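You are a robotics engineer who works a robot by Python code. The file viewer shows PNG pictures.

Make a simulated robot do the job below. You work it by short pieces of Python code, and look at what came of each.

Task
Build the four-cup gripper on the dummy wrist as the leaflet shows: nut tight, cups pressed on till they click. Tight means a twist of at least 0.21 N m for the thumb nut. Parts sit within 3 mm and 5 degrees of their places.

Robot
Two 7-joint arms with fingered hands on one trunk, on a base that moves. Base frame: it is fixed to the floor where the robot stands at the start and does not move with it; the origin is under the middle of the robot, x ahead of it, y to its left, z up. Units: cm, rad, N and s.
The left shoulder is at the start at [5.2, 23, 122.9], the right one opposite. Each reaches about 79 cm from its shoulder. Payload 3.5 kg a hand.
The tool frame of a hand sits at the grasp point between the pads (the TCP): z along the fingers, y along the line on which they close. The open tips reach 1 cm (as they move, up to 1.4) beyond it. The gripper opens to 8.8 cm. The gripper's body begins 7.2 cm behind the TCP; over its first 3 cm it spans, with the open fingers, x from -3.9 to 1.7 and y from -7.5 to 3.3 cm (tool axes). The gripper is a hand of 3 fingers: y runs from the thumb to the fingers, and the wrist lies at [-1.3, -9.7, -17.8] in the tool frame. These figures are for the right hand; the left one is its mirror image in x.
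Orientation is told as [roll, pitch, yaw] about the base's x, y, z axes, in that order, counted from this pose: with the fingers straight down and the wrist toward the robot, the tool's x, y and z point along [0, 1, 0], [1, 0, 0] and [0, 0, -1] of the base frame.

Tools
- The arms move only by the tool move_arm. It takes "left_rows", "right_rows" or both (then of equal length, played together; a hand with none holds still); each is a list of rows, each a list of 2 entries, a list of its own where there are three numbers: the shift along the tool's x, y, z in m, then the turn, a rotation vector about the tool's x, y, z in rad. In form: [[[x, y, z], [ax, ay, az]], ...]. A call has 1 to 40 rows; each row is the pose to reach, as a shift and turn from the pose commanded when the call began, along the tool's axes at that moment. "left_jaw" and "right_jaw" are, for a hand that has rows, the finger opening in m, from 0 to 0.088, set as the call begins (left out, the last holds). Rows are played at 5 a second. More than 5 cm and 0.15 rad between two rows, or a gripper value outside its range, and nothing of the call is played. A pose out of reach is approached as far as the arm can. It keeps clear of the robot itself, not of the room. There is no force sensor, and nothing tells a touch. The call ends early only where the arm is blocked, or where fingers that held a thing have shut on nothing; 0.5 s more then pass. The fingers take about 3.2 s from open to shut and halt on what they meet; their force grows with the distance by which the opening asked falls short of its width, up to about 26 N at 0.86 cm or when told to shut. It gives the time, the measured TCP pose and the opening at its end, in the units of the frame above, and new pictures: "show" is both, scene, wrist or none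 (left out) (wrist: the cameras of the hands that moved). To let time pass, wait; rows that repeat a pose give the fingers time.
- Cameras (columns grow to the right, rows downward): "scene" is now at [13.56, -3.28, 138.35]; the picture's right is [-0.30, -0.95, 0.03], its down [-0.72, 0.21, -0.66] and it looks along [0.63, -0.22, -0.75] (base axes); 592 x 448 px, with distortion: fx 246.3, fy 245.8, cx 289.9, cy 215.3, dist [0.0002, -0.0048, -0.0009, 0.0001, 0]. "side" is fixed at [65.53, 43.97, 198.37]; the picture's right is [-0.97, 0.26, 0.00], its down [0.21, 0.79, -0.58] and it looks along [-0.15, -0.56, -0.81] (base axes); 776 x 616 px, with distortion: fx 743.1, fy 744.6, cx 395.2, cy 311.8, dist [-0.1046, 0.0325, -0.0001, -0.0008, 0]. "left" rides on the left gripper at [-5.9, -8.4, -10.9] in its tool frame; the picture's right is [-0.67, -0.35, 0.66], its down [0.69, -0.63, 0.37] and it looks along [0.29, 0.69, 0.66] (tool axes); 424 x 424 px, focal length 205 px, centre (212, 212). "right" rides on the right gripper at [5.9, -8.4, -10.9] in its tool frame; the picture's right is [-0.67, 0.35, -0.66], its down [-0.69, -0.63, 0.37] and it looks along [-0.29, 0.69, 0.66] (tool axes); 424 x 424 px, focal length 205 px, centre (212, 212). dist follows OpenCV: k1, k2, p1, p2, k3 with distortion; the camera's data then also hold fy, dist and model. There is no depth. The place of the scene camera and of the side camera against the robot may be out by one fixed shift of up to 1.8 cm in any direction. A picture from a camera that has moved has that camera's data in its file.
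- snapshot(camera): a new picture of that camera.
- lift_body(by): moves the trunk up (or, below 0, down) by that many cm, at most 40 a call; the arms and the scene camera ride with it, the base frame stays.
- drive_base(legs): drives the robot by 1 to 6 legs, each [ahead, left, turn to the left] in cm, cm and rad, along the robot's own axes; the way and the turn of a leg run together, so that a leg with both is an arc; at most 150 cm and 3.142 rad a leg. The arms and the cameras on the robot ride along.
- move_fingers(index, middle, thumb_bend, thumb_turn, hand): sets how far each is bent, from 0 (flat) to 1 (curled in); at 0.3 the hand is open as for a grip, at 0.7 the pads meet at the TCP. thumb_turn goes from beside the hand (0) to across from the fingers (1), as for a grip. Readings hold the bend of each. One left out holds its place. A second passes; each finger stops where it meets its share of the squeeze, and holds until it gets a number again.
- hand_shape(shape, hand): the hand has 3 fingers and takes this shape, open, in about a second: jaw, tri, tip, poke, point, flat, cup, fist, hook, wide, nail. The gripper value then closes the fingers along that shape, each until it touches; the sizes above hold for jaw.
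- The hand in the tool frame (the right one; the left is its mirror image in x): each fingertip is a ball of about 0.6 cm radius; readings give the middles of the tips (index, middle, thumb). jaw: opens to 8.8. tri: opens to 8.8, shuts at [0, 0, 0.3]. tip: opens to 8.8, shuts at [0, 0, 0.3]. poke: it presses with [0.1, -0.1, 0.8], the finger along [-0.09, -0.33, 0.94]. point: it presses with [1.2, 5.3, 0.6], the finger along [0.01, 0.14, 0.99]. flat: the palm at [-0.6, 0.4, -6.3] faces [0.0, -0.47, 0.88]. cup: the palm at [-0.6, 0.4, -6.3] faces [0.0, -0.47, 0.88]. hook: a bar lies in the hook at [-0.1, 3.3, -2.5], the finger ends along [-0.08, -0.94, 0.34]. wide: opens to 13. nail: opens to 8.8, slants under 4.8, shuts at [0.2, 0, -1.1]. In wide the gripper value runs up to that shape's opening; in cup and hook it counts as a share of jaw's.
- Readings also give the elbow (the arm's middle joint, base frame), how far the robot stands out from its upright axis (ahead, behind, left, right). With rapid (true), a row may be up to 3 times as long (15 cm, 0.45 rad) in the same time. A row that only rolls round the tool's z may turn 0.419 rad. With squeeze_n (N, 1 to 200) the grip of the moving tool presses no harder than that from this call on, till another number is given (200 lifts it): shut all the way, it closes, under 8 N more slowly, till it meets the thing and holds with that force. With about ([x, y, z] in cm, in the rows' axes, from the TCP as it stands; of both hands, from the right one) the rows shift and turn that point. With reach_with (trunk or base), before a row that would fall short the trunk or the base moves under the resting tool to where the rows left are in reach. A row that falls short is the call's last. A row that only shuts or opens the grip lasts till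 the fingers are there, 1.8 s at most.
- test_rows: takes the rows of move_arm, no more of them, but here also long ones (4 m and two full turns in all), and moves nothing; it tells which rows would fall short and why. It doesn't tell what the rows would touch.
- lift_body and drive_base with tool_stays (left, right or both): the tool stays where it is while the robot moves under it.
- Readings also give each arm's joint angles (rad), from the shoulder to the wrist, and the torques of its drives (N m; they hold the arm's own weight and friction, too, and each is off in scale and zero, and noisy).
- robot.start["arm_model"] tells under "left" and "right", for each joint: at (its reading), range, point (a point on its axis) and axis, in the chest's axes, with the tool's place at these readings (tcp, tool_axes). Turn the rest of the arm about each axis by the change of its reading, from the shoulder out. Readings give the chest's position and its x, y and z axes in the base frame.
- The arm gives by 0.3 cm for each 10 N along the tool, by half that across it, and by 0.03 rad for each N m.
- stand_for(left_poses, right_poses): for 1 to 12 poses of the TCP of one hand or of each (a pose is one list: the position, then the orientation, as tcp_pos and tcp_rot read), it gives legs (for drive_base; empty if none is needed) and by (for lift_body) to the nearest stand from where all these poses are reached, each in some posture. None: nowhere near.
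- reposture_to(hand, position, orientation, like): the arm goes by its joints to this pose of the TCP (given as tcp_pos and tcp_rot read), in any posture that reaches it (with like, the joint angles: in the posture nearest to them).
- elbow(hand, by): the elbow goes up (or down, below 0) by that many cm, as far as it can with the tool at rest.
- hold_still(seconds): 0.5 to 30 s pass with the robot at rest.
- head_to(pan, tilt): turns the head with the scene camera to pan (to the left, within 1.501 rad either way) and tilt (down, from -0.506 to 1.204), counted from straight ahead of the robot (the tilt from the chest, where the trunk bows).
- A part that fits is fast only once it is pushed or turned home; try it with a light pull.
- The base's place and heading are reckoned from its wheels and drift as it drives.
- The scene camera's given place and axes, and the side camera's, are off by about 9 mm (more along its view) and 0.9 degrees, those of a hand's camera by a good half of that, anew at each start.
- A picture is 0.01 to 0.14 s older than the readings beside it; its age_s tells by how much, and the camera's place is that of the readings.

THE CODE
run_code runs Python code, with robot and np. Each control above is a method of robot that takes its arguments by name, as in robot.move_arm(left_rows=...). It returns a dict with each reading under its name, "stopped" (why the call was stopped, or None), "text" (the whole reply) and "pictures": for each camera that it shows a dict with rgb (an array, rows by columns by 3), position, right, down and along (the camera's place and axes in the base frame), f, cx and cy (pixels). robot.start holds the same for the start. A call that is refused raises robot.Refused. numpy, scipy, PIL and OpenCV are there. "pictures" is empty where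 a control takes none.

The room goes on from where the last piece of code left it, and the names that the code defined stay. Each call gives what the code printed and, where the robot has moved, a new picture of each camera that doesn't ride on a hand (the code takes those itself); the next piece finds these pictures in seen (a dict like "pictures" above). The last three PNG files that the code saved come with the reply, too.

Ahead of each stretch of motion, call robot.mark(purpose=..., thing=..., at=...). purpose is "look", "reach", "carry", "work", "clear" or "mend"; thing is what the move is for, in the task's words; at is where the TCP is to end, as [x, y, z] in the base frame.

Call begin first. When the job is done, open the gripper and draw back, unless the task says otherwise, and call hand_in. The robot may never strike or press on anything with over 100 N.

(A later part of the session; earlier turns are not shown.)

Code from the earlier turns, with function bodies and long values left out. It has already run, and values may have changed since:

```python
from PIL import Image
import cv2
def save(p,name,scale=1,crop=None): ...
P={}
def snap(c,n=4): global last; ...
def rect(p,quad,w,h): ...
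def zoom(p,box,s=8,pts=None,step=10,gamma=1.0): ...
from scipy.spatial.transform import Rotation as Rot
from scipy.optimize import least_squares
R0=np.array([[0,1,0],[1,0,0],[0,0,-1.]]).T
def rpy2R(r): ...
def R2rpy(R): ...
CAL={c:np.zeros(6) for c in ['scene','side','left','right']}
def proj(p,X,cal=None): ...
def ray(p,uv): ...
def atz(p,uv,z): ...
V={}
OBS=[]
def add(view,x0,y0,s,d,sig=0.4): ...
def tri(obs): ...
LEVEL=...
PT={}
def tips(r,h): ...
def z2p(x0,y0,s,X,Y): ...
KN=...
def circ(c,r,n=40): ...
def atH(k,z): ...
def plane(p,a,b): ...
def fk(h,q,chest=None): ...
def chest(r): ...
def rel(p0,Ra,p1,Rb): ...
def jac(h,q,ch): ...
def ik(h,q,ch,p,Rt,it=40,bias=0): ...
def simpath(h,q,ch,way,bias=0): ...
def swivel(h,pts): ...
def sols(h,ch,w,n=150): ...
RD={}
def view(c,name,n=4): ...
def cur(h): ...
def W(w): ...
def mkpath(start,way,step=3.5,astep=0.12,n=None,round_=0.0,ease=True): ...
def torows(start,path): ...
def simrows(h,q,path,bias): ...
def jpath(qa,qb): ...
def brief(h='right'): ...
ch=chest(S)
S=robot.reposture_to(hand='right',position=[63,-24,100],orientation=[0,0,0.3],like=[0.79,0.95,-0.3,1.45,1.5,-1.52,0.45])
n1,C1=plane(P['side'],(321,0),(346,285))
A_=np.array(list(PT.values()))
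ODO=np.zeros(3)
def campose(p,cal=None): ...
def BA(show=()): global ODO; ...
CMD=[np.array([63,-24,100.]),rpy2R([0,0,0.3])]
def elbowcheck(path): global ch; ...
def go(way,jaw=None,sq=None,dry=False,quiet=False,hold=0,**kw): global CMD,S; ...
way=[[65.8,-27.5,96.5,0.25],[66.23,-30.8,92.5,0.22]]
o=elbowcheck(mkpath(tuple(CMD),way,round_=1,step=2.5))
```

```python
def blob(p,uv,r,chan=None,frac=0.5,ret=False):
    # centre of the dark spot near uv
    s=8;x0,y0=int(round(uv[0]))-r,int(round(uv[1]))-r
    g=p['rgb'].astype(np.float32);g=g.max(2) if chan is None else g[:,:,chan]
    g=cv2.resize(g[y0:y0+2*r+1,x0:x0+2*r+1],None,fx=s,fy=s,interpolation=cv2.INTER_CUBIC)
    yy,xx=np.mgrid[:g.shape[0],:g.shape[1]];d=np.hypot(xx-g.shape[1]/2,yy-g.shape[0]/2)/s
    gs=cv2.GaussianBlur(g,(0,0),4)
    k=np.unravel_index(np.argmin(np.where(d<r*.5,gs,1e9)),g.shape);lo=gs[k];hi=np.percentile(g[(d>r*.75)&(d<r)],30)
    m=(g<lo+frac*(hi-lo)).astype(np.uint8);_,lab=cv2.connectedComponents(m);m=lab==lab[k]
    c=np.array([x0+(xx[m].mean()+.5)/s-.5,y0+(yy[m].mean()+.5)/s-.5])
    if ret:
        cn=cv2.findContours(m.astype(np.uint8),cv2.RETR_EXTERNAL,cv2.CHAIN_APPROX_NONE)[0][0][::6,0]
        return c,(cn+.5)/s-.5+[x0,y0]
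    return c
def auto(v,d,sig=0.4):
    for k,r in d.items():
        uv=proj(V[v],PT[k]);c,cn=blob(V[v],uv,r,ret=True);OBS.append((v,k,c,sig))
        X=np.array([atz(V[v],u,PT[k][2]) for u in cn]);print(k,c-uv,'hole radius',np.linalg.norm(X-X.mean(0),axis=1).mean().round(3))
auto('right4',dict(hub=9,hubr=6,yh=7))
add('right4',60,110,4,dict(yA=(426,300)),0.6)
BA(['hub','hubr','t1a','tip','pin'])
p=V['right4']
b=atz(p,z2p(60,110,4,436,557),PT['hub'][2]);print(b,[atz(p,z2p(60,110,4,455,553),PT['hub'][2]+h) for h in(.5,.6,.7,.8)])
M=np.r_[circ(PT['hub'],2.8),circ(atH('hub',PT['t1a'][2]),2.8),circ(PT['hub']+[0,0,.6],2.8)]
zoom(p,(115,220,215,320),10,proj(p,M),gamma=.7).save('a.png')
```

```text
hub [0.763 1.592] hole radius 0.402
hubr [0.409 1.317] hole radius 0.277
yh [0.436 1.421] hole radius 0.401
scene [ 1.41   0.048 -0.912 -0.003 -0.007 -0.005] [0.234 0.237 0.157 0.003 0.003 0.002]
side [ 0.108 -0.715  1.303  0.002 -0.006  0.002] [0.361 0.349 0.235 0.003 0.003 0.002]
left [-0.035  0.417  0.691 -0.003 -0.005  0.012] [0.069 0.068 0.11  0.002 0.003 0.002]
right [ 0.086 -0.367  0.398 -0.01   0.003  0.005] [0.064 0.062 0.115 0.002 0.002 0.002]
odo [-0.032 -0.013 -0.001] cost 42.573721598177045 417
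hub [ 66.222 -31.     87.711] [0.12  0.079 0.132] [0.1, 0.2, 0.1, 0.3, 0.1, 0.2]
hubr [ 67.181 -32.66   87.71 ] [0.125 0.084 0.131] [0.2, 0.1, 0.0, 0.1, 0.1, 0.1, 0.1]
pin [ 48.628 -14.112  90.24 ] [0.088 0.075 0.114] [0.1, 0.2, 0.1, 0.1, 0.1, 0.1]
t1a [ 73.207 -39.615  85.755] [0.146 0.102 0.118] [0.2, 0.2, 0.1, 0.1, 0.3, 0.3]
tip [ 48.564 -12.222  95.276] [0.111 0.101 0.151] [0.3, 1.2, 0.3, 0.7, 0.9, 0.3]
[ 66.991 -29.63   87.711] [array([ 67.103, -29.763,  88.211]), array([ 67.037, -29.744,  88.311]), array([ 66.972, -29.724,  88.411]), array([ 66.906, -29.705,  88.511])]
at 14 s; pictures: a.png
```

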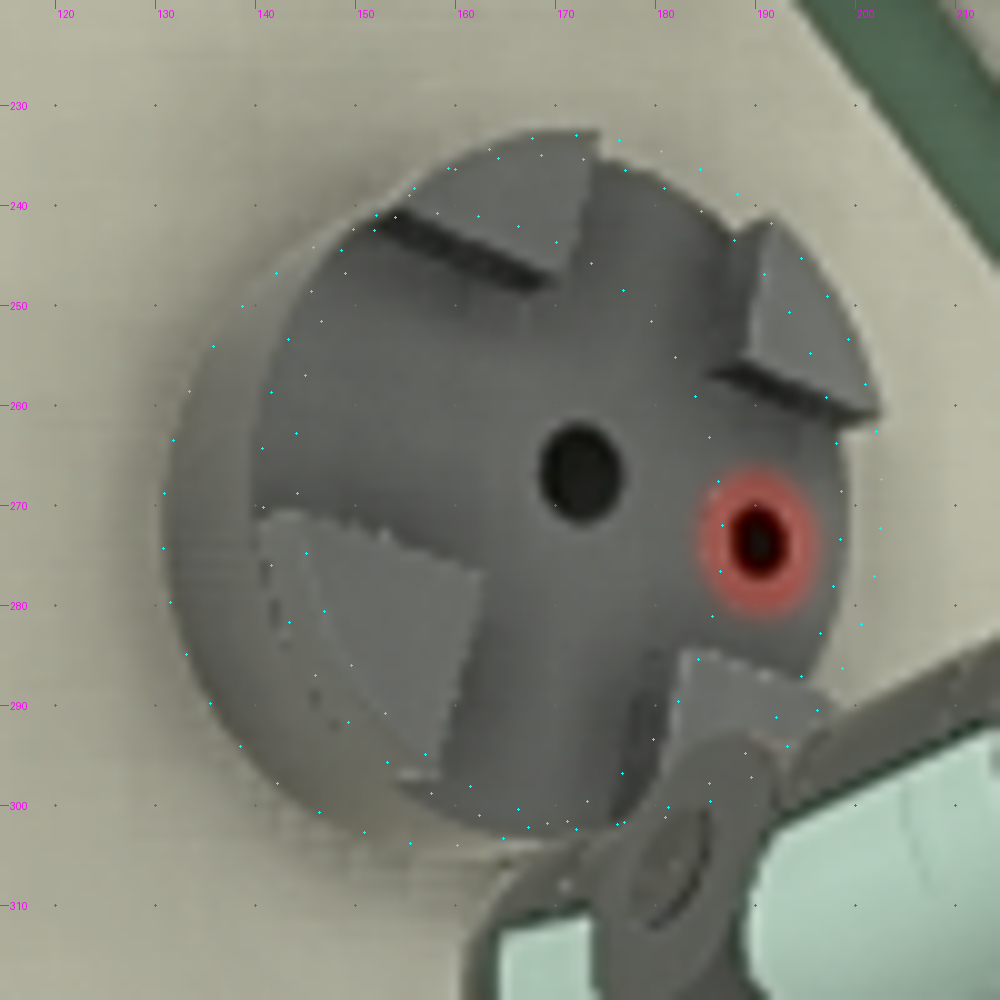

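```python
robot.mark(purpose="reach",thing="hub",at=[66.2,-30.9,87.5])
go([[66.28,-30.89,87.68,0,-0.004,0.22]],step=1.5)
go([tuple(CMD)],jaw=0,sq=18)
view('right','right5');view('side','side5')
zoom(V['right5'],(120,150,300,340),5,proj(V['right5'],np.r_[np.array(list(PT.values())),tips(S,'right')]),gamma=.7).save('a.png')
```

```text
stopped None | t 15.8 pos [66.04, -30.96, 87.56] rot [-0.002, -0.002, 0.219] open 7.56 tips [[0.43, 4.34, 0.42], [-0.92, 4.42, 0.35], [0.06, -4.42, 0.17]]
  q [0.756, 0.81, -0.279, 0.991, 1.36, -1.166, 0.026] tau [13.09, 9.57, 5.16, 2.98, 0.02, 0.34, 0.0] elbow [28.16, -31.41, 105.79] chest [3.79, 10.96, 120.13] out [68.7, 25.1, 45.8, 51.2]
  !! right joints allow a turn about the tool's z of: [1.745, -0.524]
  err [-0.24 -0.07 -0.12] [-0.002  0.002 -0.001] 7.56 
stopped None | t 17.7 pos [66.05, -30.96, 87.57] rot [-0.002, -0.002, 0.218] open 5.0 tips [[0.56, 3.13, 0.26], [-1.04, 3.24, 0.31], [0.04, -3.13, 0.33]]
  q [0.757, 0.81, -0.279, 0.991, 1.36, -1.166, 0.028] tau [12.63, 9.85, 5.1, 3.13, -0.02, 0.36, 0.02] elbow [28.16, -31.41, 105.79] chest [3.79, 10.96, 120.13] out [68.4, 25.1, 45.7, 51.2]
  !! right joints allow a turn about the tool's z of: [1.745, -0.524]
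  err [-0.23 -0.07 -0.11] [-0.002  0.002 -0.002] 5.0
at 18 s; pictures: scene, side, a.png
```

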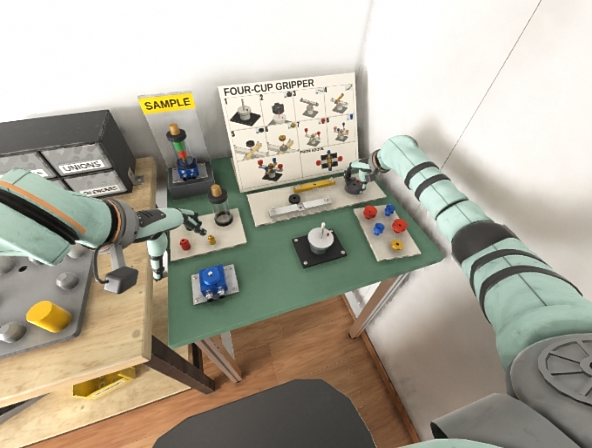

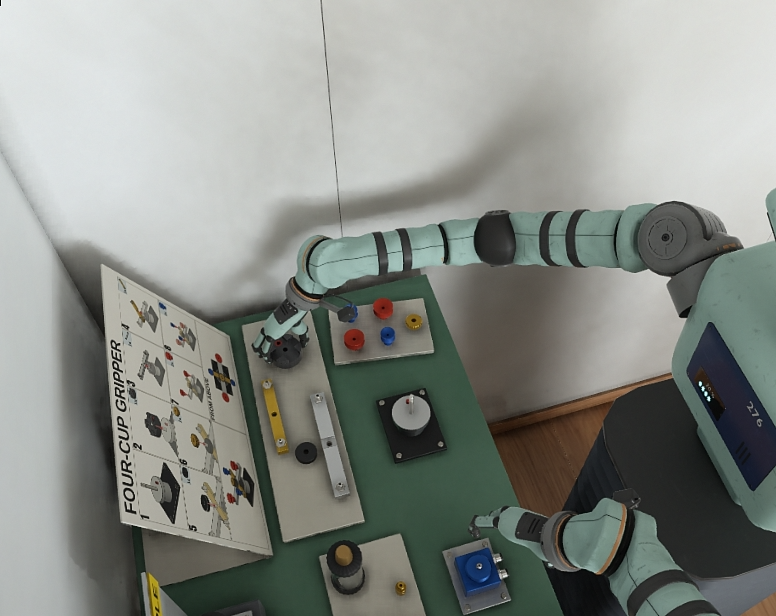

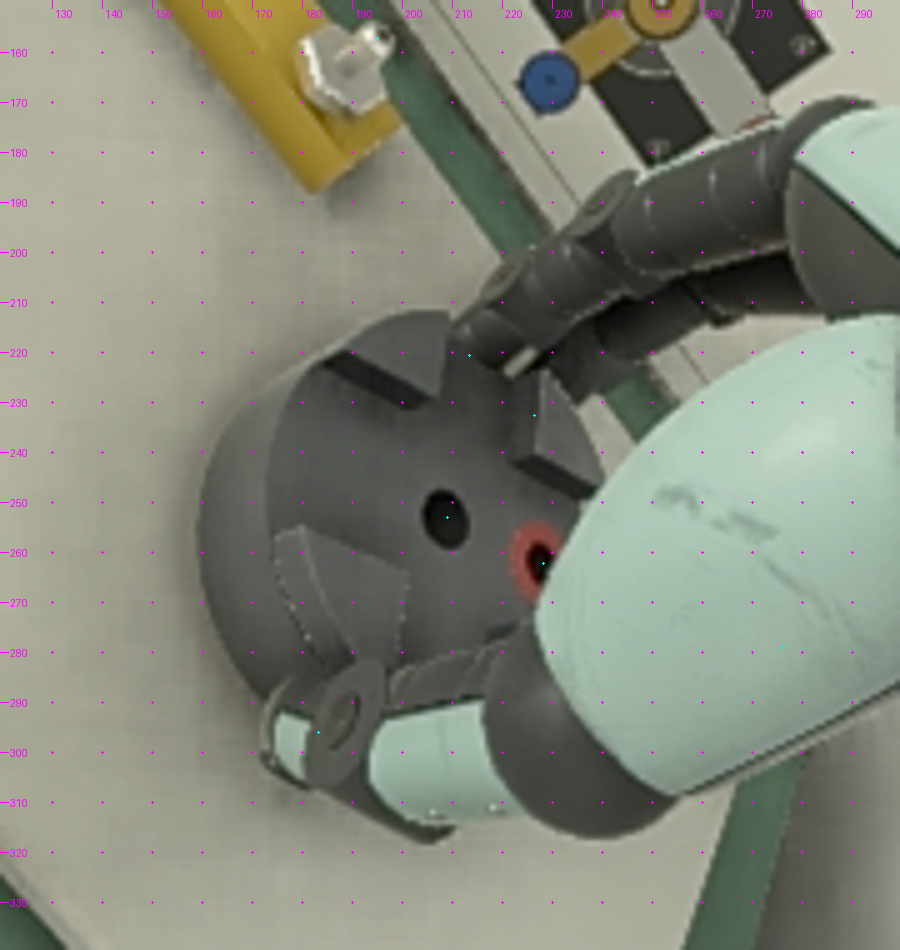

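```python
def intool(X):
    p,R=cur('right');return (np.array(X)-p)@R
def inbase(x):
    p,R=cur('right');return p+np.array(x)@R.T
hubT=intool([PT['hub'],PT['hubr']]);print(hubT)
STUD=np.mean([PT[k] for k in['s1','s2','s3','s4']],0)[:2];print(STUD)
yaw=-0.278;t=np.r_[STUD,0]-rpy2R([0,0,yaw])@hubT[0]
way=[[66.2,-30.6,92,0,-0.004,0.22],[62,-20,98.5,0.0],[t[0]+1.5,t[1]-.5,99.3,yaw],[t[0],t[1],98.3,yaw]]
go(way,dry=True,round_=0.8,step=3)
robot.mark(purpose="carry",thing="hub",at=[t[0],t[1],91.7])
go(way,round_=0.8,step=3)
for c in['right','side','left','scene']:view(c,c+'6')
def multi(n,M,c,half=(30,30,30),names=('side','left','scene'),size=560,gamma=.75):
    im=Image.new('RGB',(size*len(names),size))
    for i,cn in enumerate(names):
        p=V[cn+str(n)];u=proj(p,np.array(c)).round();h=half[i]
        im.paste(zoom(p,(u[0]-h,u[1]-h,u[0]+h,u[1]+h),size/(2*h),proj(p,M) if M is not None else None,gamma=gamma),(i*size,0))
    return im
H=inbase(hubT)
M=np.r_[H,circ(H[0],2.8),circ(H[0]-[0,0,1.96],2.8),[PT['tip'],PT['pin']]+[PT[k] for k in['s1','s2','s3','s4']]]
multi(6,M,[*STUD,95],(35,40,25)).save('a.png')
zoom(V['right6'],(60,130,300,380),4,proj(V['right6'],np.r_[M,np.array(list(PT.values()))]),gamma=.7).save('b.png')
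```

```text
[[-0.077  0.159 -0.14 ]
 [-1.905  0.737 -0.134]]
[ 48.543 -12.206]
elbow y min -34.3 (worst -37.2) wrist y -34.1 elbow z 106.7 swivel end 63 err 0.000 q [ 0.68  0.95 -0.54  2.26  1.39 -2.23  2.04]
14 every row is in reach
stopped stopped in row 7 (right hand): the held thing left the tool; the commanded pose is now the measured one | t 19.3 pos [62.98, -22.4, 96.95] rot [-0.004, -0.006, 0.046] open 2.03 tips [[0.55, 1.72, 0.41], [-0.97, 2.17, 0.32], [-0.01, -1.39, 0.3]]
  q [0.738, 0.909, -0.346, 1.562, 1.262, -1.522, 0.834] tau [12.07, 8.5, 6.31, 2.16, -0.22, 0.25, 0.01] elbow [26.95, -33.49, 107.47] chest [3.75, 11.01, 120.13] out [64.2, 25.1, 45.8, 52.2]
  !! right joints allow a turn about the tool's z of: [2.094, -1.571]
  !! stopped in row 7 (right hand): the held thing left the tool; the commanded pose is now the measured one
  err [ 14.569 -10.311  -1.35 ] [-0.005 -0.006  0.324] 2.03
at 20 s; pictures: scene, side, a.png, b.png
```

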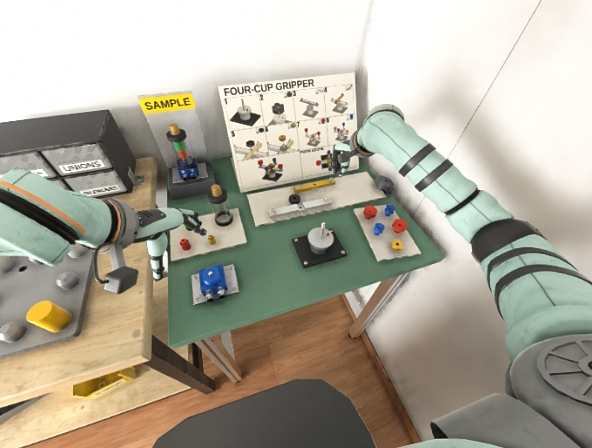

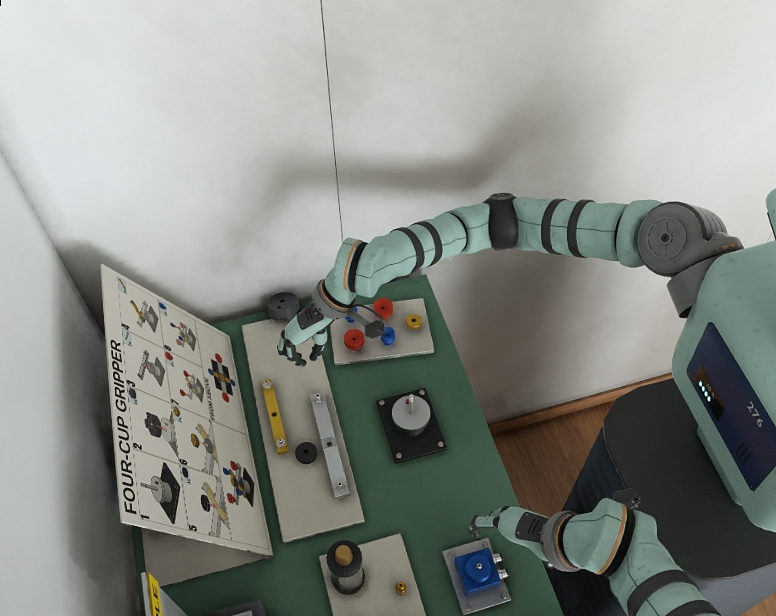

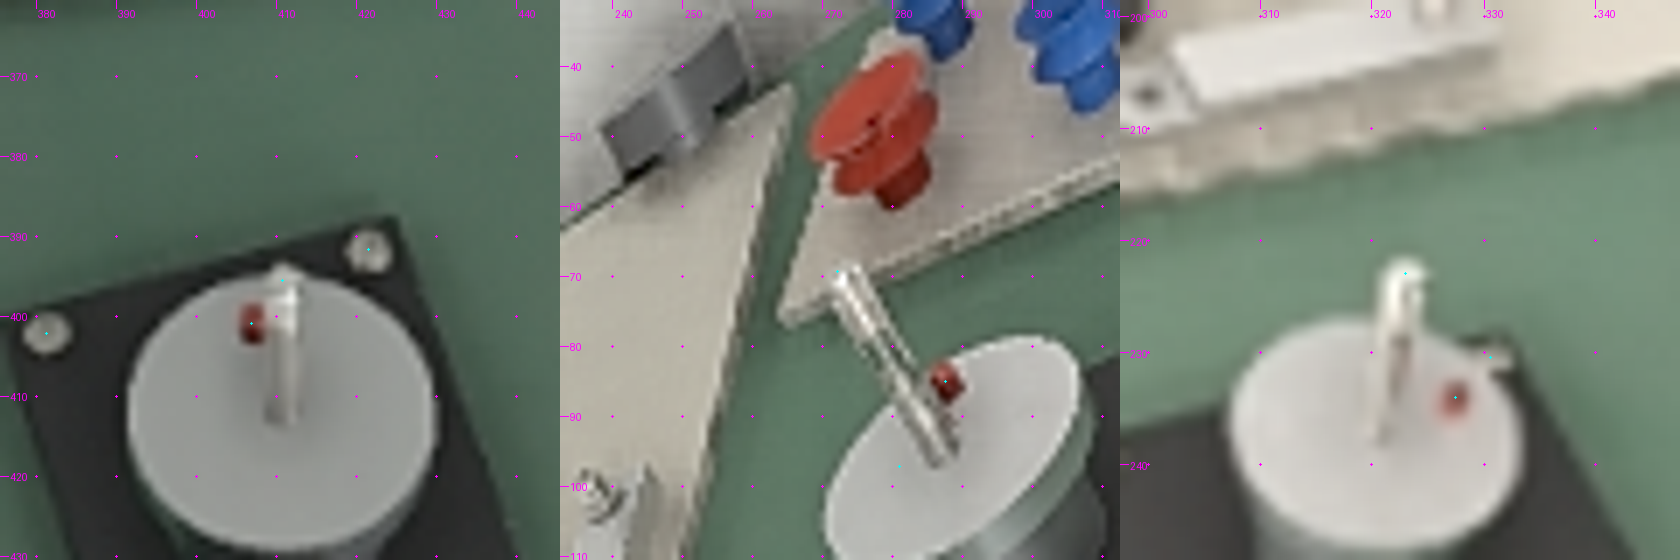

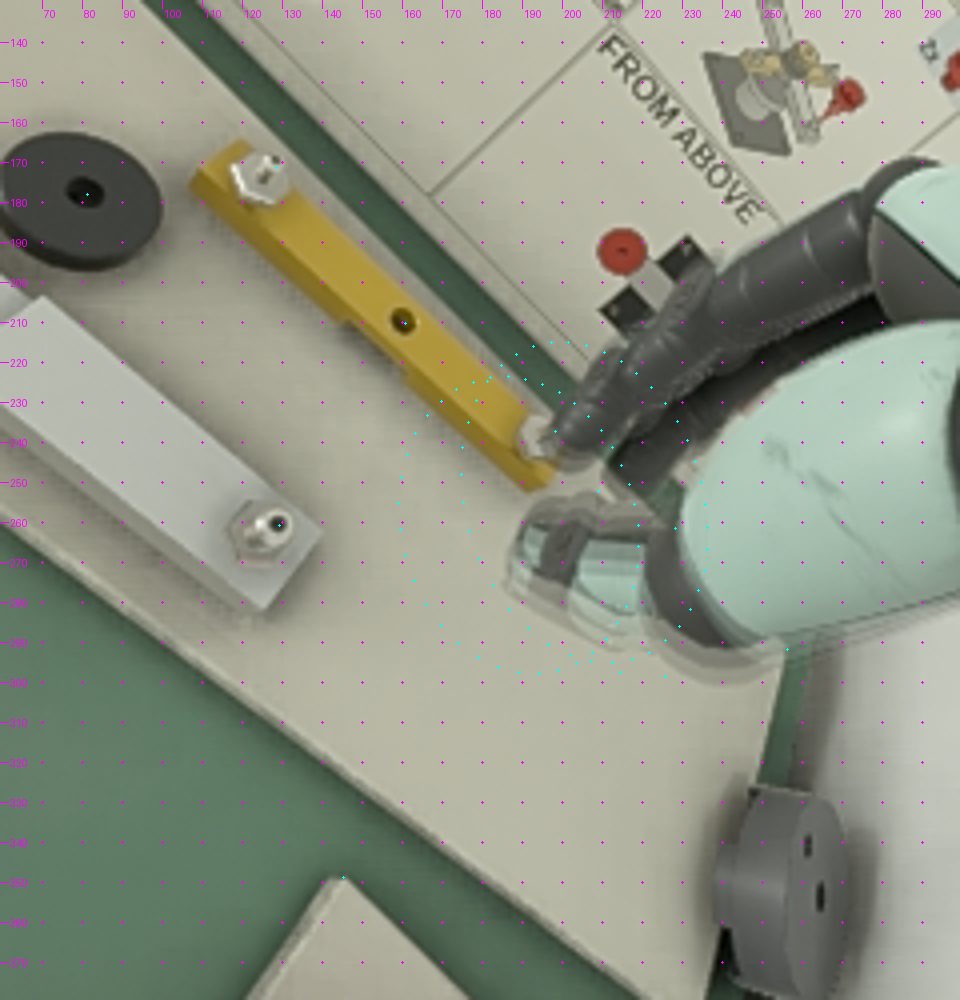

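```python
for c in['right','side','left','scene']:view(c,c+'7',6)
multi(7,None,[65,-41,87],(30,30,22)).save('a.png')
zoom(V['right7'],(200,290,320,410),8,gamma=.7).save('b.png')
save(V['right7'],'c.png',2)
```

```text
at 20 s; pictures: a.png, b.png, c.png
```

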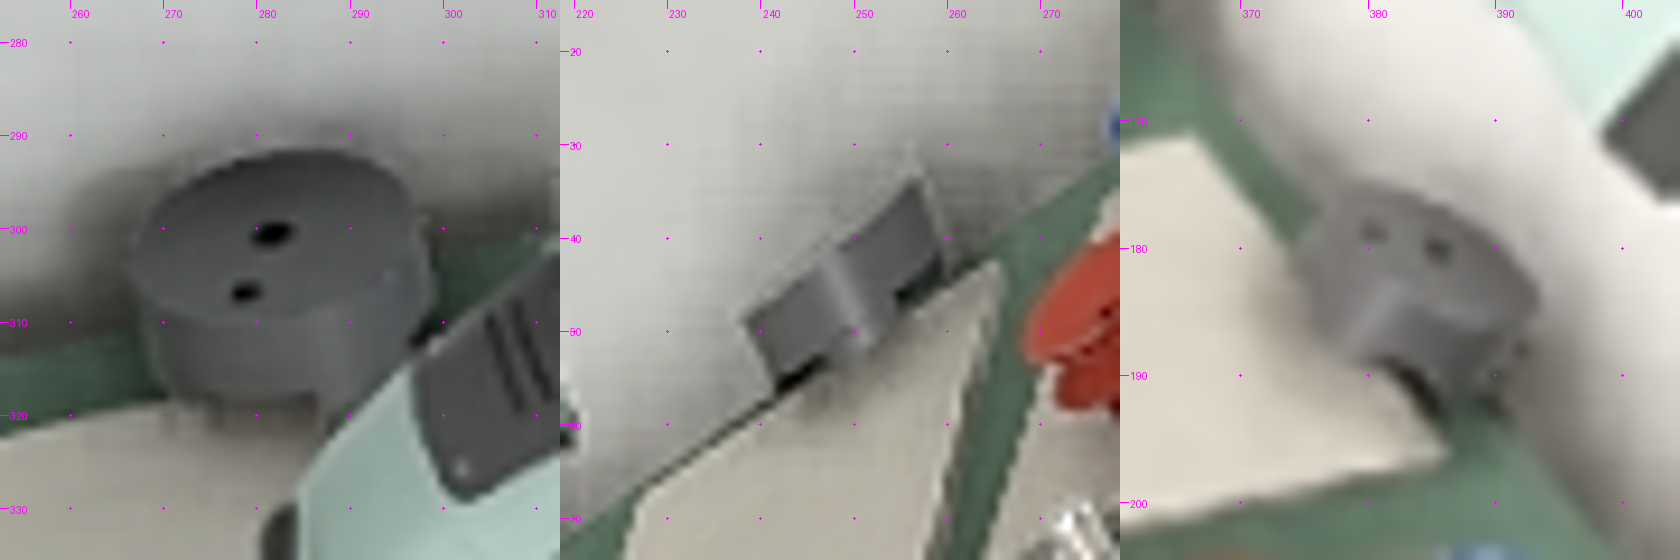

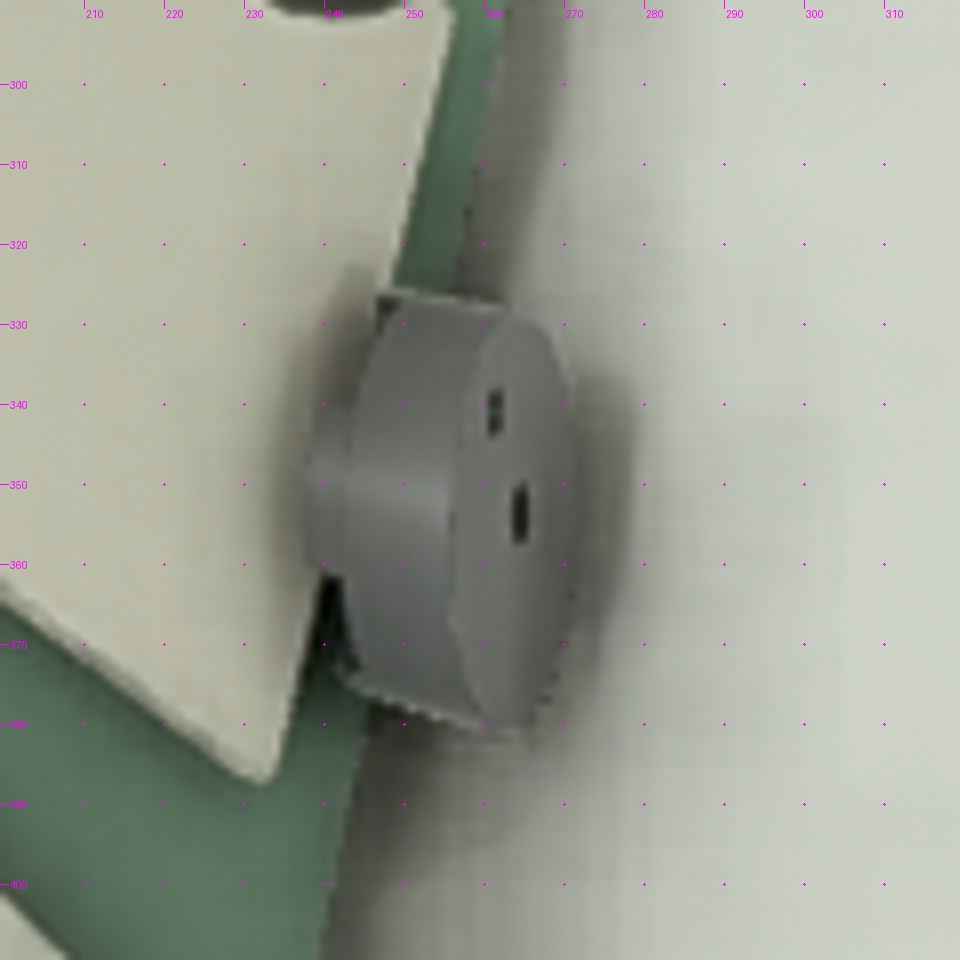

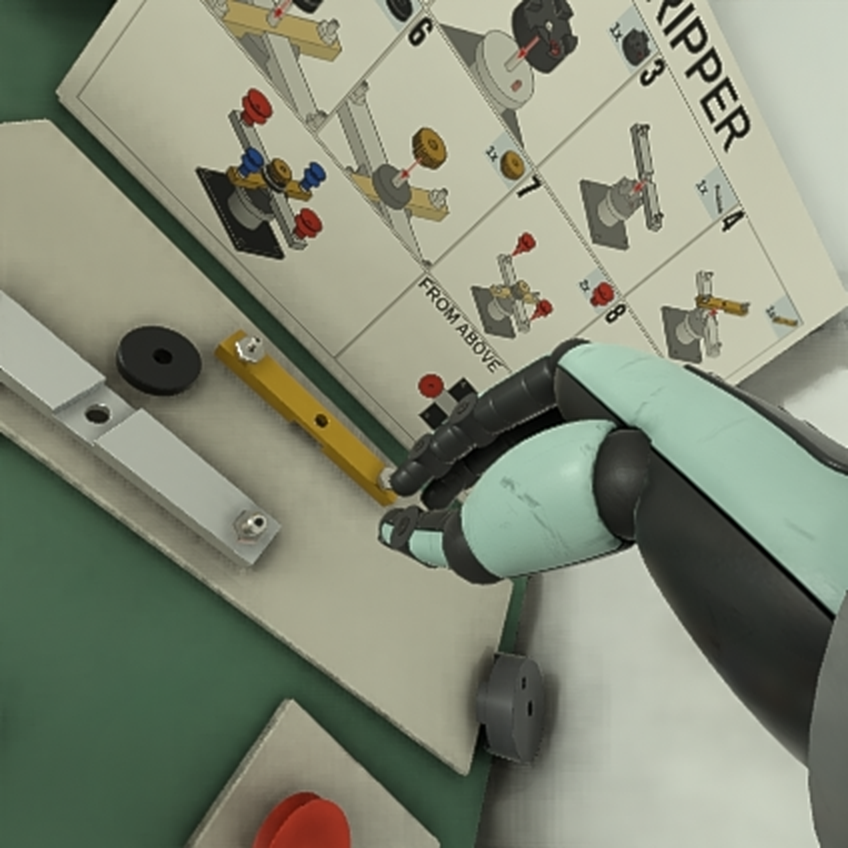

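```python
def mpix(n,c,half,i,X,Y,names=('side','left','scene'),size=560):
    p=V[names[i]+str(n)];u=proj(p,np.array(c)).round();h=half[i];return z2p(u[0]-h,u[1]-h,size/(2*h),X-i*size,Y)
a=(7,[65,-41,87],(30,30,22))
hc=tri([('side7',mpix(*a,0,272,234)),('scene7',mpix(*a,2,1438,248)),('right7',z2p(200,290,8,520,513))])
hp=tri([('side7',mpix(*a,0,245,293)),('scene7',mpix(*a,2,1373,232)),('right7',z2p(200,290,8,495,413))])
print(hc,hp,hp-hc,np.linalg.norm(hp-hc))
def hubmodel(c,Rh):
    # c: centre of flat face; Rh columns: x toward pin hole, z toward lugs
    a=np.radians(np.arange(0,360,9));P_=[np.c_[2.8*np.cos(a),2.8*np.sin(a),0*a+z] for z in(0,2.0)]
    for lo,hi in[(24,72),(108,156),(204,252),(288,336)]:
        b=np.radians(np.linspace(lo,hi,9));P_.append(np.c_[2.8*np.cos(b),2.8*np.sin(b),0*b+2.6])
    P_.append([[0,0,0],[1.92,0,0],[0,0,2],[1.92,0,2]])
    return c+np.concatenate(P_)@Rh.T
def hubR(up,xd):
    up=np.array(up)/np.linalg.norm(up);x=xd-up*(xd@up);x/=np.linalg.norm(x);return np.c_[x,np.cross(up,x),up]
# rim points of the flat face
rim=[('right7',z2p(200,290,8,*q)) for q in[(512,309),(468,400),(451,520),(455,640),(505,735),(560,660),(579,540),(574,420)]]+[('side7',mpix(*a,0,*q)) for q in[(129,255),(200,170),(300,150),(400,180),(420,225),(330,305),(220,322)]]
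def f(x):
    n=np.array([x[0],x[1],1]);n/=np.linalg.norm(n);r=[(hp-hc)@n*2]
    for v,uv in rim:
        C,d=ray(V[v],uv);X=C+d*((hc-C)@n)/(d@n);r.append(np.linalg.norm(X-hc)-2.8)
    return r
s=least_squares(f,[0,-.3]);n=np.r_[s.x,1];n/=np.linalg.norm(n);print(n,np.degrees(np.arccos(n[2])),s.fun)
Rh=hubR(-n,hp-hc);M=hubmodel(hc,Rh);print('mid',hc-n*1.0,'ymin',M[:,1].min(),'lugs',M[80:116].reshape(4,9,3)[:,4])
multi(7,M,[65,-41,87],(30,30,22)).save('a.png')
im=Image.new('RGB',(1500,750));im.paste(zoom(V['right7'],(220,315,295,390),10,proj(V['right7'],M),gamma=.7),(0,0));im.paste(zoom(V['side5'],(245,310,320,385),10,proj(V['side5'],tips(RD['side5'],'right')),gamma=.6),(750,0));im.save('b.png')
T3=tips(RD['left3'],'right');multi(3,T3,T3.mean(0),(45,45,25)).save('c.png')
```

```text
[ 65.025 -41.456  87.974] [ 65.791 -39.95   88.291] [0.766 1.506 0.317] 1.7187217837499043
[ 0.007 -0.279  0.96 ] 16.216548672036478 [-0.222  0.176  0.077  0.115  0.215  0.084 -0.127 -0.214 -0.184  0.049  0.092 -0.045  0.042  0.165 -0.029 -0.035]
mid [ 65.018 -41.176  87.014] ymin -44.14407581795967 lugs [[ 67.706 -40.008  85.668]
 [ 66.031 -43.23   84.743]
 [ 62.308 -41.452  85.287]
 [ 63.983 -38.229  86.212]]
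at 20 s; pictures: a.png, b.png, c.png
```

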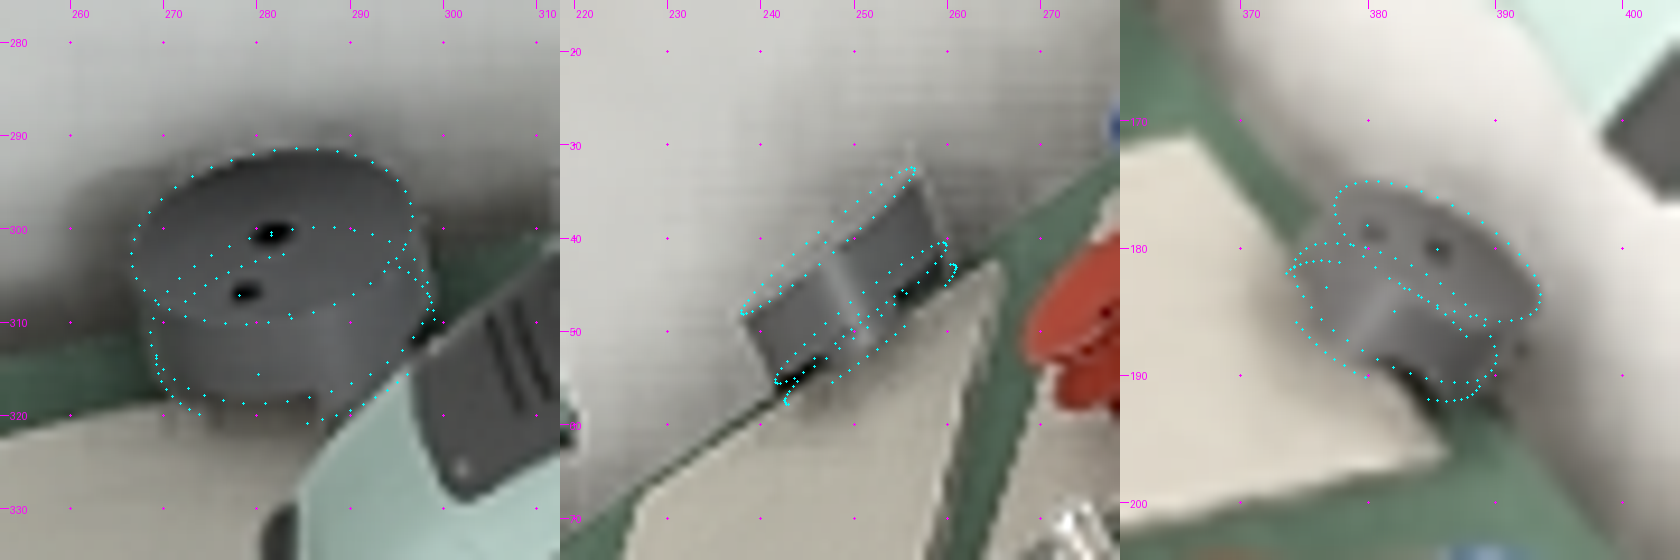

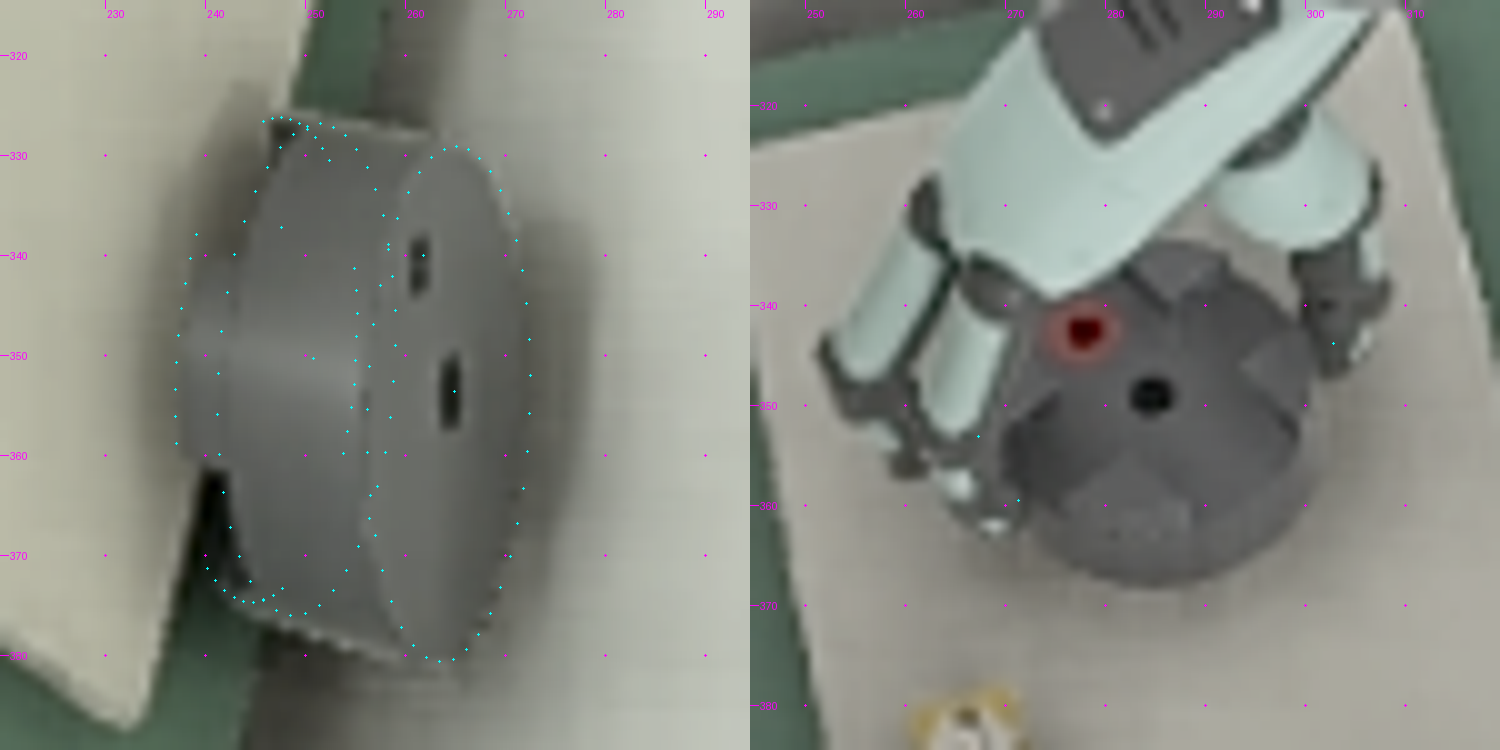

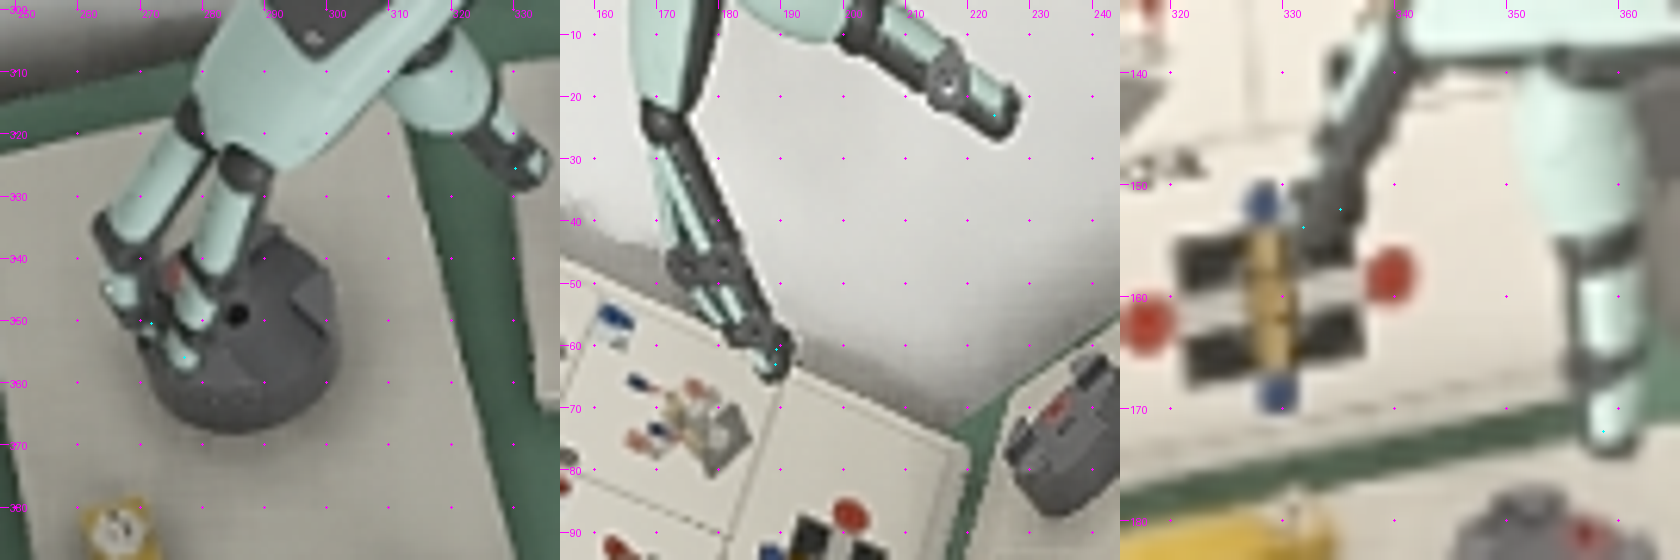

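```python
HS=np.array([[6.2,-9.2,-11.7,2.6],[3,-8.3,-12.8,1.5],[-1.3,-9.7,-17.8,5.1],[-1.3,-5.7,-13.4,4.6],[-1.1,-3,-10.2,2.8],[-1,0.3,-8,2.6],[-0.3,-4.6,-6.2,2.0],[0.5,2.3,-6.8,1.1],[-1.8,2.3,-6.8,1.1],[0.9,4.6,-3.2,1.0],[-1.5,4.9,-3.2,1.0],[0,-4.6,-2.2,1.1]])
def sph_outline(p,c,r):
    C,_=campose(p);u=(c-C)/np.linalg.norm(c-C);a=np.cross(u,[0,0,1]);a/=np.linalg.norm(a);b=np.cross(u,a);t=np.linspace(0,6.28,int(12*r)+8)
    return c+r*(np.outer(np.cos(t),a)+np.outer(np.sin(t),b))
Cs=inbase(HS[:,:3]);im=Image.new('RGB',(1600,800))
for i,(v,h) in enumerate([('side7',80),('scene7',55)]):
    p=V[v];M=np.concatenate([sph_outline(p,c,r) for c,r in zip(Cs,HS[:,3])]);u=proj(p,Cs[4]).round()
    im.paste(zoom(p,(u[0]-h,u[1]-h,u[0]+h,u[1]+h),400/h,proj(p,M),step=50),(800*i,0))
im.save('a.png')
def leanR(yaw,lean,pitch=0):
    # lean>0: hand leans to its right (camera side up)
    return Rot.from_euler('xyz',[lean,pitch,yaw]).as_matrix()@R0
OBST={'R1':(*PT['R1'][:2],88.8,1.8),'R2':(*PT['R2'][:2],88.8,1.8),'B1':(*PT['B1'][:2],88.8,1.3),'B2':(*PT['B2'][:2],88.8,1.3),'sA':(*PT['sA'],1.2),'sB':(*PT['sB'],1.2),'yA':(*PT['yA'],1),'yB':(*PT['yB'],1),'stud':(*STUD,95.7,.5),'nut':(*PT['nut'],1.5)}
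def clear(path,skip=()):
    best={}
    for p,R in path:
        C=p+HS[:,:3]@R.T;r=HS[:,3]
        d={'wall':C[:,1]-(-44.15+0.02*(C[:,0]-65))-r,'tray':C[:,2]-85.76-r,'leaflet':(C[:,0]-75.3)*-0.868+(C[:,2]-85.5)*0.496-r}
        for k,(x,y,z,rr) in OBST.items():
            if k not in skip: d[k]=np.hypot(np.maximum(np.hypot(C[:,0]-x,C[:,1]-y)-rr,0),np.maximum(C[:,2]-z,0))-r
        for k in d:
            if k not in best or d[k].min()<best[k][0]: best[k]=(round(float(d[k].min()),1),int(d[k].argmin()))
    print({k:v for k,v in best.items() if v[0]<3.5})
D=np.radians
seq=[[65,-38.5,93.5,-D(20),0,0],[65,-40.9,87.1,-D(20),0,0],[65,-40.3,88.5,-D(20),0,0],[66,-31,89.3,D(0),0,-0.2],[66,-27.5,88.7,D(54),0.2,-0.6],[66,-27.5,88.7,-D(48),0,-0.6],[66,-29,87.2,D(42),0,-0.5],[66,-29,87.2,0,0,0]]
st_=tuple(CMD);allp=[]
for w in seq:
    pth=mkpath(st_,[w],ease=False);allp+=pth;st_=pth[-1];print(np.round(w,2));clear(pth);elbowcheck(allp)
print(robot.test_rows(right_rows=torows(CMD,[W(w) for w in seq]))['text'])
```

```text
[ 65.   -38.5   93.5   -0.35   0.     0.  ]
{}
elbow y min -34.4 (worst -36.8) wrist y -33.6 elbow z 107.7 swivel end 62 err 0.000 q [ 0.75  0.96 -0.38  1.19  1.01 -1.26  0.43]
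[ 65.   -40.9   87.1   -0.35   0.     0.  ]
{'wall': (1.8, 10), 'tray': (2.3, 11)}
elbow y min -34.4 (worst -36.8) wrist y -36.0 elbow z 107.0 swivel end 63 err 0.000 q [ 0.73  0.9  -0.41  0.99  0.94 -1.03  0.27]
[ 65.   -40.3   88.5   -0.35   0.     0.  ]
{'wall': (2.4, 10)}
elbow y min -34.4 (worst -36.8) wrist y -36.0 elbow z 107.0 swivel end 62 err 0.000 q [ 0.73  0.91 -0.41  1.05  0.95 -1.08  0.32]
[ 66.  -31.   89.3   0.    0.   -0.2]
{}
elbow y min -34.4 (worst -36.8) wrist y -36.0 elbow z 105.8 swivel end 54 err 0.000 q [ 0.73  0.82 -0.33  1.16  1.04 -1.26  0.72]
[ 66.   -27.5   88.7    0.94   0.2   -0.6 ]
{'tray': (1.6, 10), 'B2': (3.2, 3)}
elbow y min -34.4 (worst -36.8) wrist y -36.0 elbow z 100.2 swivel end 40 err 0.000 q [ 0.51  0.69  0.01  1.15  1.39 -0.93  0.96]
[ 66.   -27.5   88.7   -0.84   0.    -0.6 ]
{'tray': (2.1, 10), 'sA': (1.8, 11), 'yA': (1.7, 9), 'yB': (2.7, 0)}
elbow y min -34.4 (worst -36.8) wrist y -36.0 elbow z 100.2 swivel end 65 err 0.000 q [ 1.23  0.34 -0.84  0.33  0.57 -1.7   1.22]
[ 66.   -29.    87.2    0.73   0.    -0.5 ]
{'tray': (1.8, 10), 'R1': (2.9, 6), 'B2': (3.1, 3), 'sA': (2.1, 11), 'yA': (2.0, 9)}
elbow y min -34.4 (worst -36.8) wrist y -36.0 elbow z 100.2 swivel end 55 err 0.000 q [ 0.53  0.82 -0.23  1.13  1.39 -0.74  0.75]
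[ 66.  -29.   87.2   0.    0.    0. ]
{'tray': (2.1, 11), 'R1': (3.4, 6), 'yA': (2.1, 9)}
elbow y min -34.4 (worst -36.8) wrist y -36.0 elbow z 100.2 swivel end 64 err 0.000 q [ 0.76  0.87 -0.49  1.12  1.2  -1.08  0.48]
every row is in reach
right fingertips at the last pose, as now bent (base frame): [[66.9, -28.6, 86.8], [67.3, -30.0, 86.9], [65.3, -29.1, 86.9]]
at 20 s; pictures: scene, side, a.png
```

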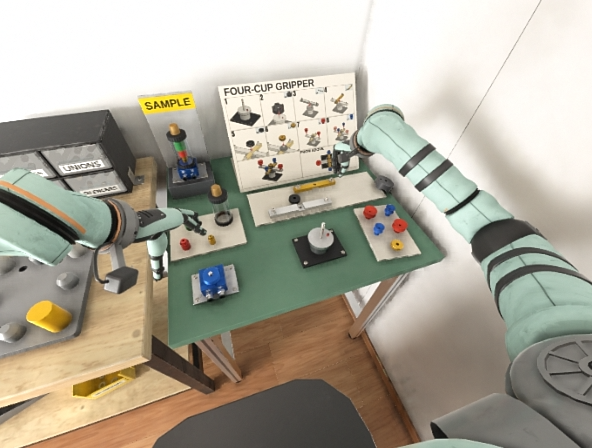

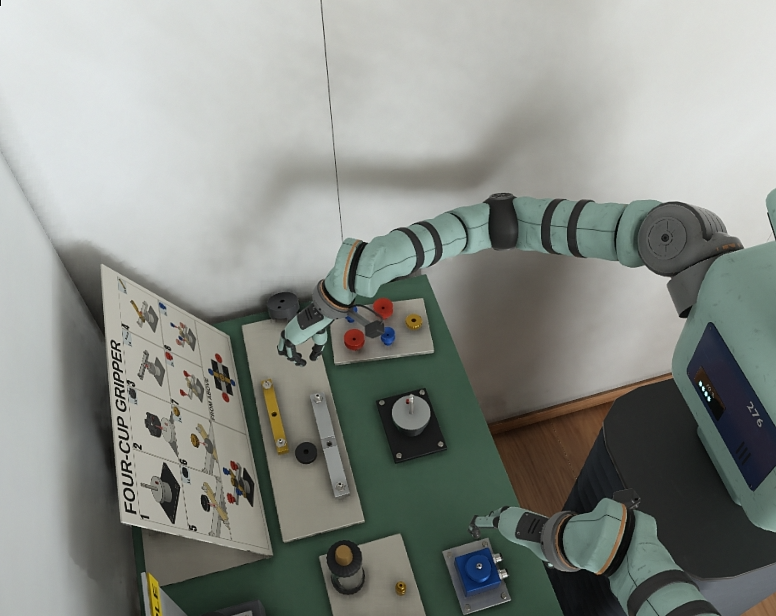

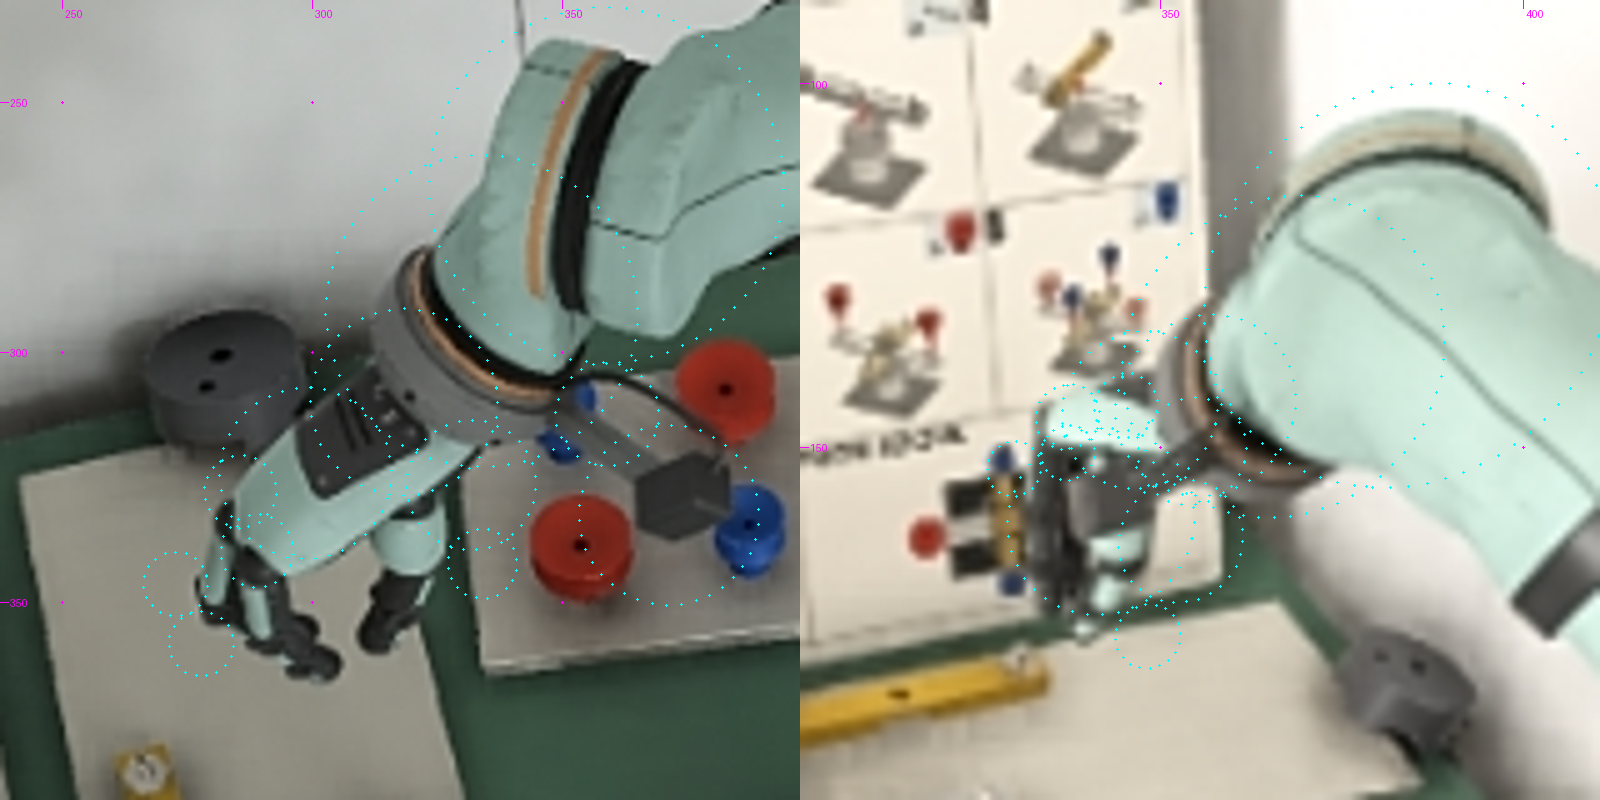

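```python
HS[0]=[6.1,-9.0,-11.5,1.8];HS[2,3]=4.8;HS[3,3]=3.9
Rg=leanR(0,-D(13));g=hc-n*1.1-Rg@np.array([-0.15,0.05,0.3]);print(g)
clear([(g,Rg)])
way=[[64.5,-32,95,-0.12,0,0],(g-4.5*Rg[:,2],Rg)]
clear(mkpath(tuple(CMD),way));go(way,dry=True)
robot.mark(purpose="mend",thing="hub",at=list(g))
go(way,jaw=7.6,step=1.7,round_=1)
for c in['right','side','left','scene']:view(c,c+'8')
M=np.r_[hubmodel(hc,Rh),tips(S,'right')]
zoom(V['right8'],(110,190,260,340),7,proj(V['right8'],M),gamma=.7).save('a.png')
```

```text
[ 64.967 -40.935  87.176]
{'wall': (1.2, 3), 'tray': (2.5, 11)}
{'wall': (2.2, 3)}
elbow y min -34.3 (worst -36.8) wrist y -37.2 elbow z 107.6 swivel end 59 err 0.000 q [ 0.75  0.95 -0.33  1.06  1.13 -1.17  0.27]
7 every row is in reach
stopped None | t 23.2 pos [64.92, -39.74, 91.6] rot [-0.227, 0.002, 0.002] open 7.8 tips [[0.55, 4.28, 0.4], [-0.92, 4.38, 0.39], [0.05, -4.46, 0.3]]
  q [0.74, 0.96, -0.332, 1.089, 1.136, -1.187, 0.297] tau [11.33, 11.59, 5.93, 2.53, -0.14, 0.15, 0.06] elbow [26.51, -34.28, 108.59] chest [3.78, 10.94, 120.13] out [67.3, 25.1, 45.7, 54.4]
  !! right joints allow a turn about the tool's z of: [1.571, -0.698]
  err [-0.047  0.183  0.039] [-0.     0.002  0.002] 7.8
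at 23 s; pictures: scene, side, a.png
```

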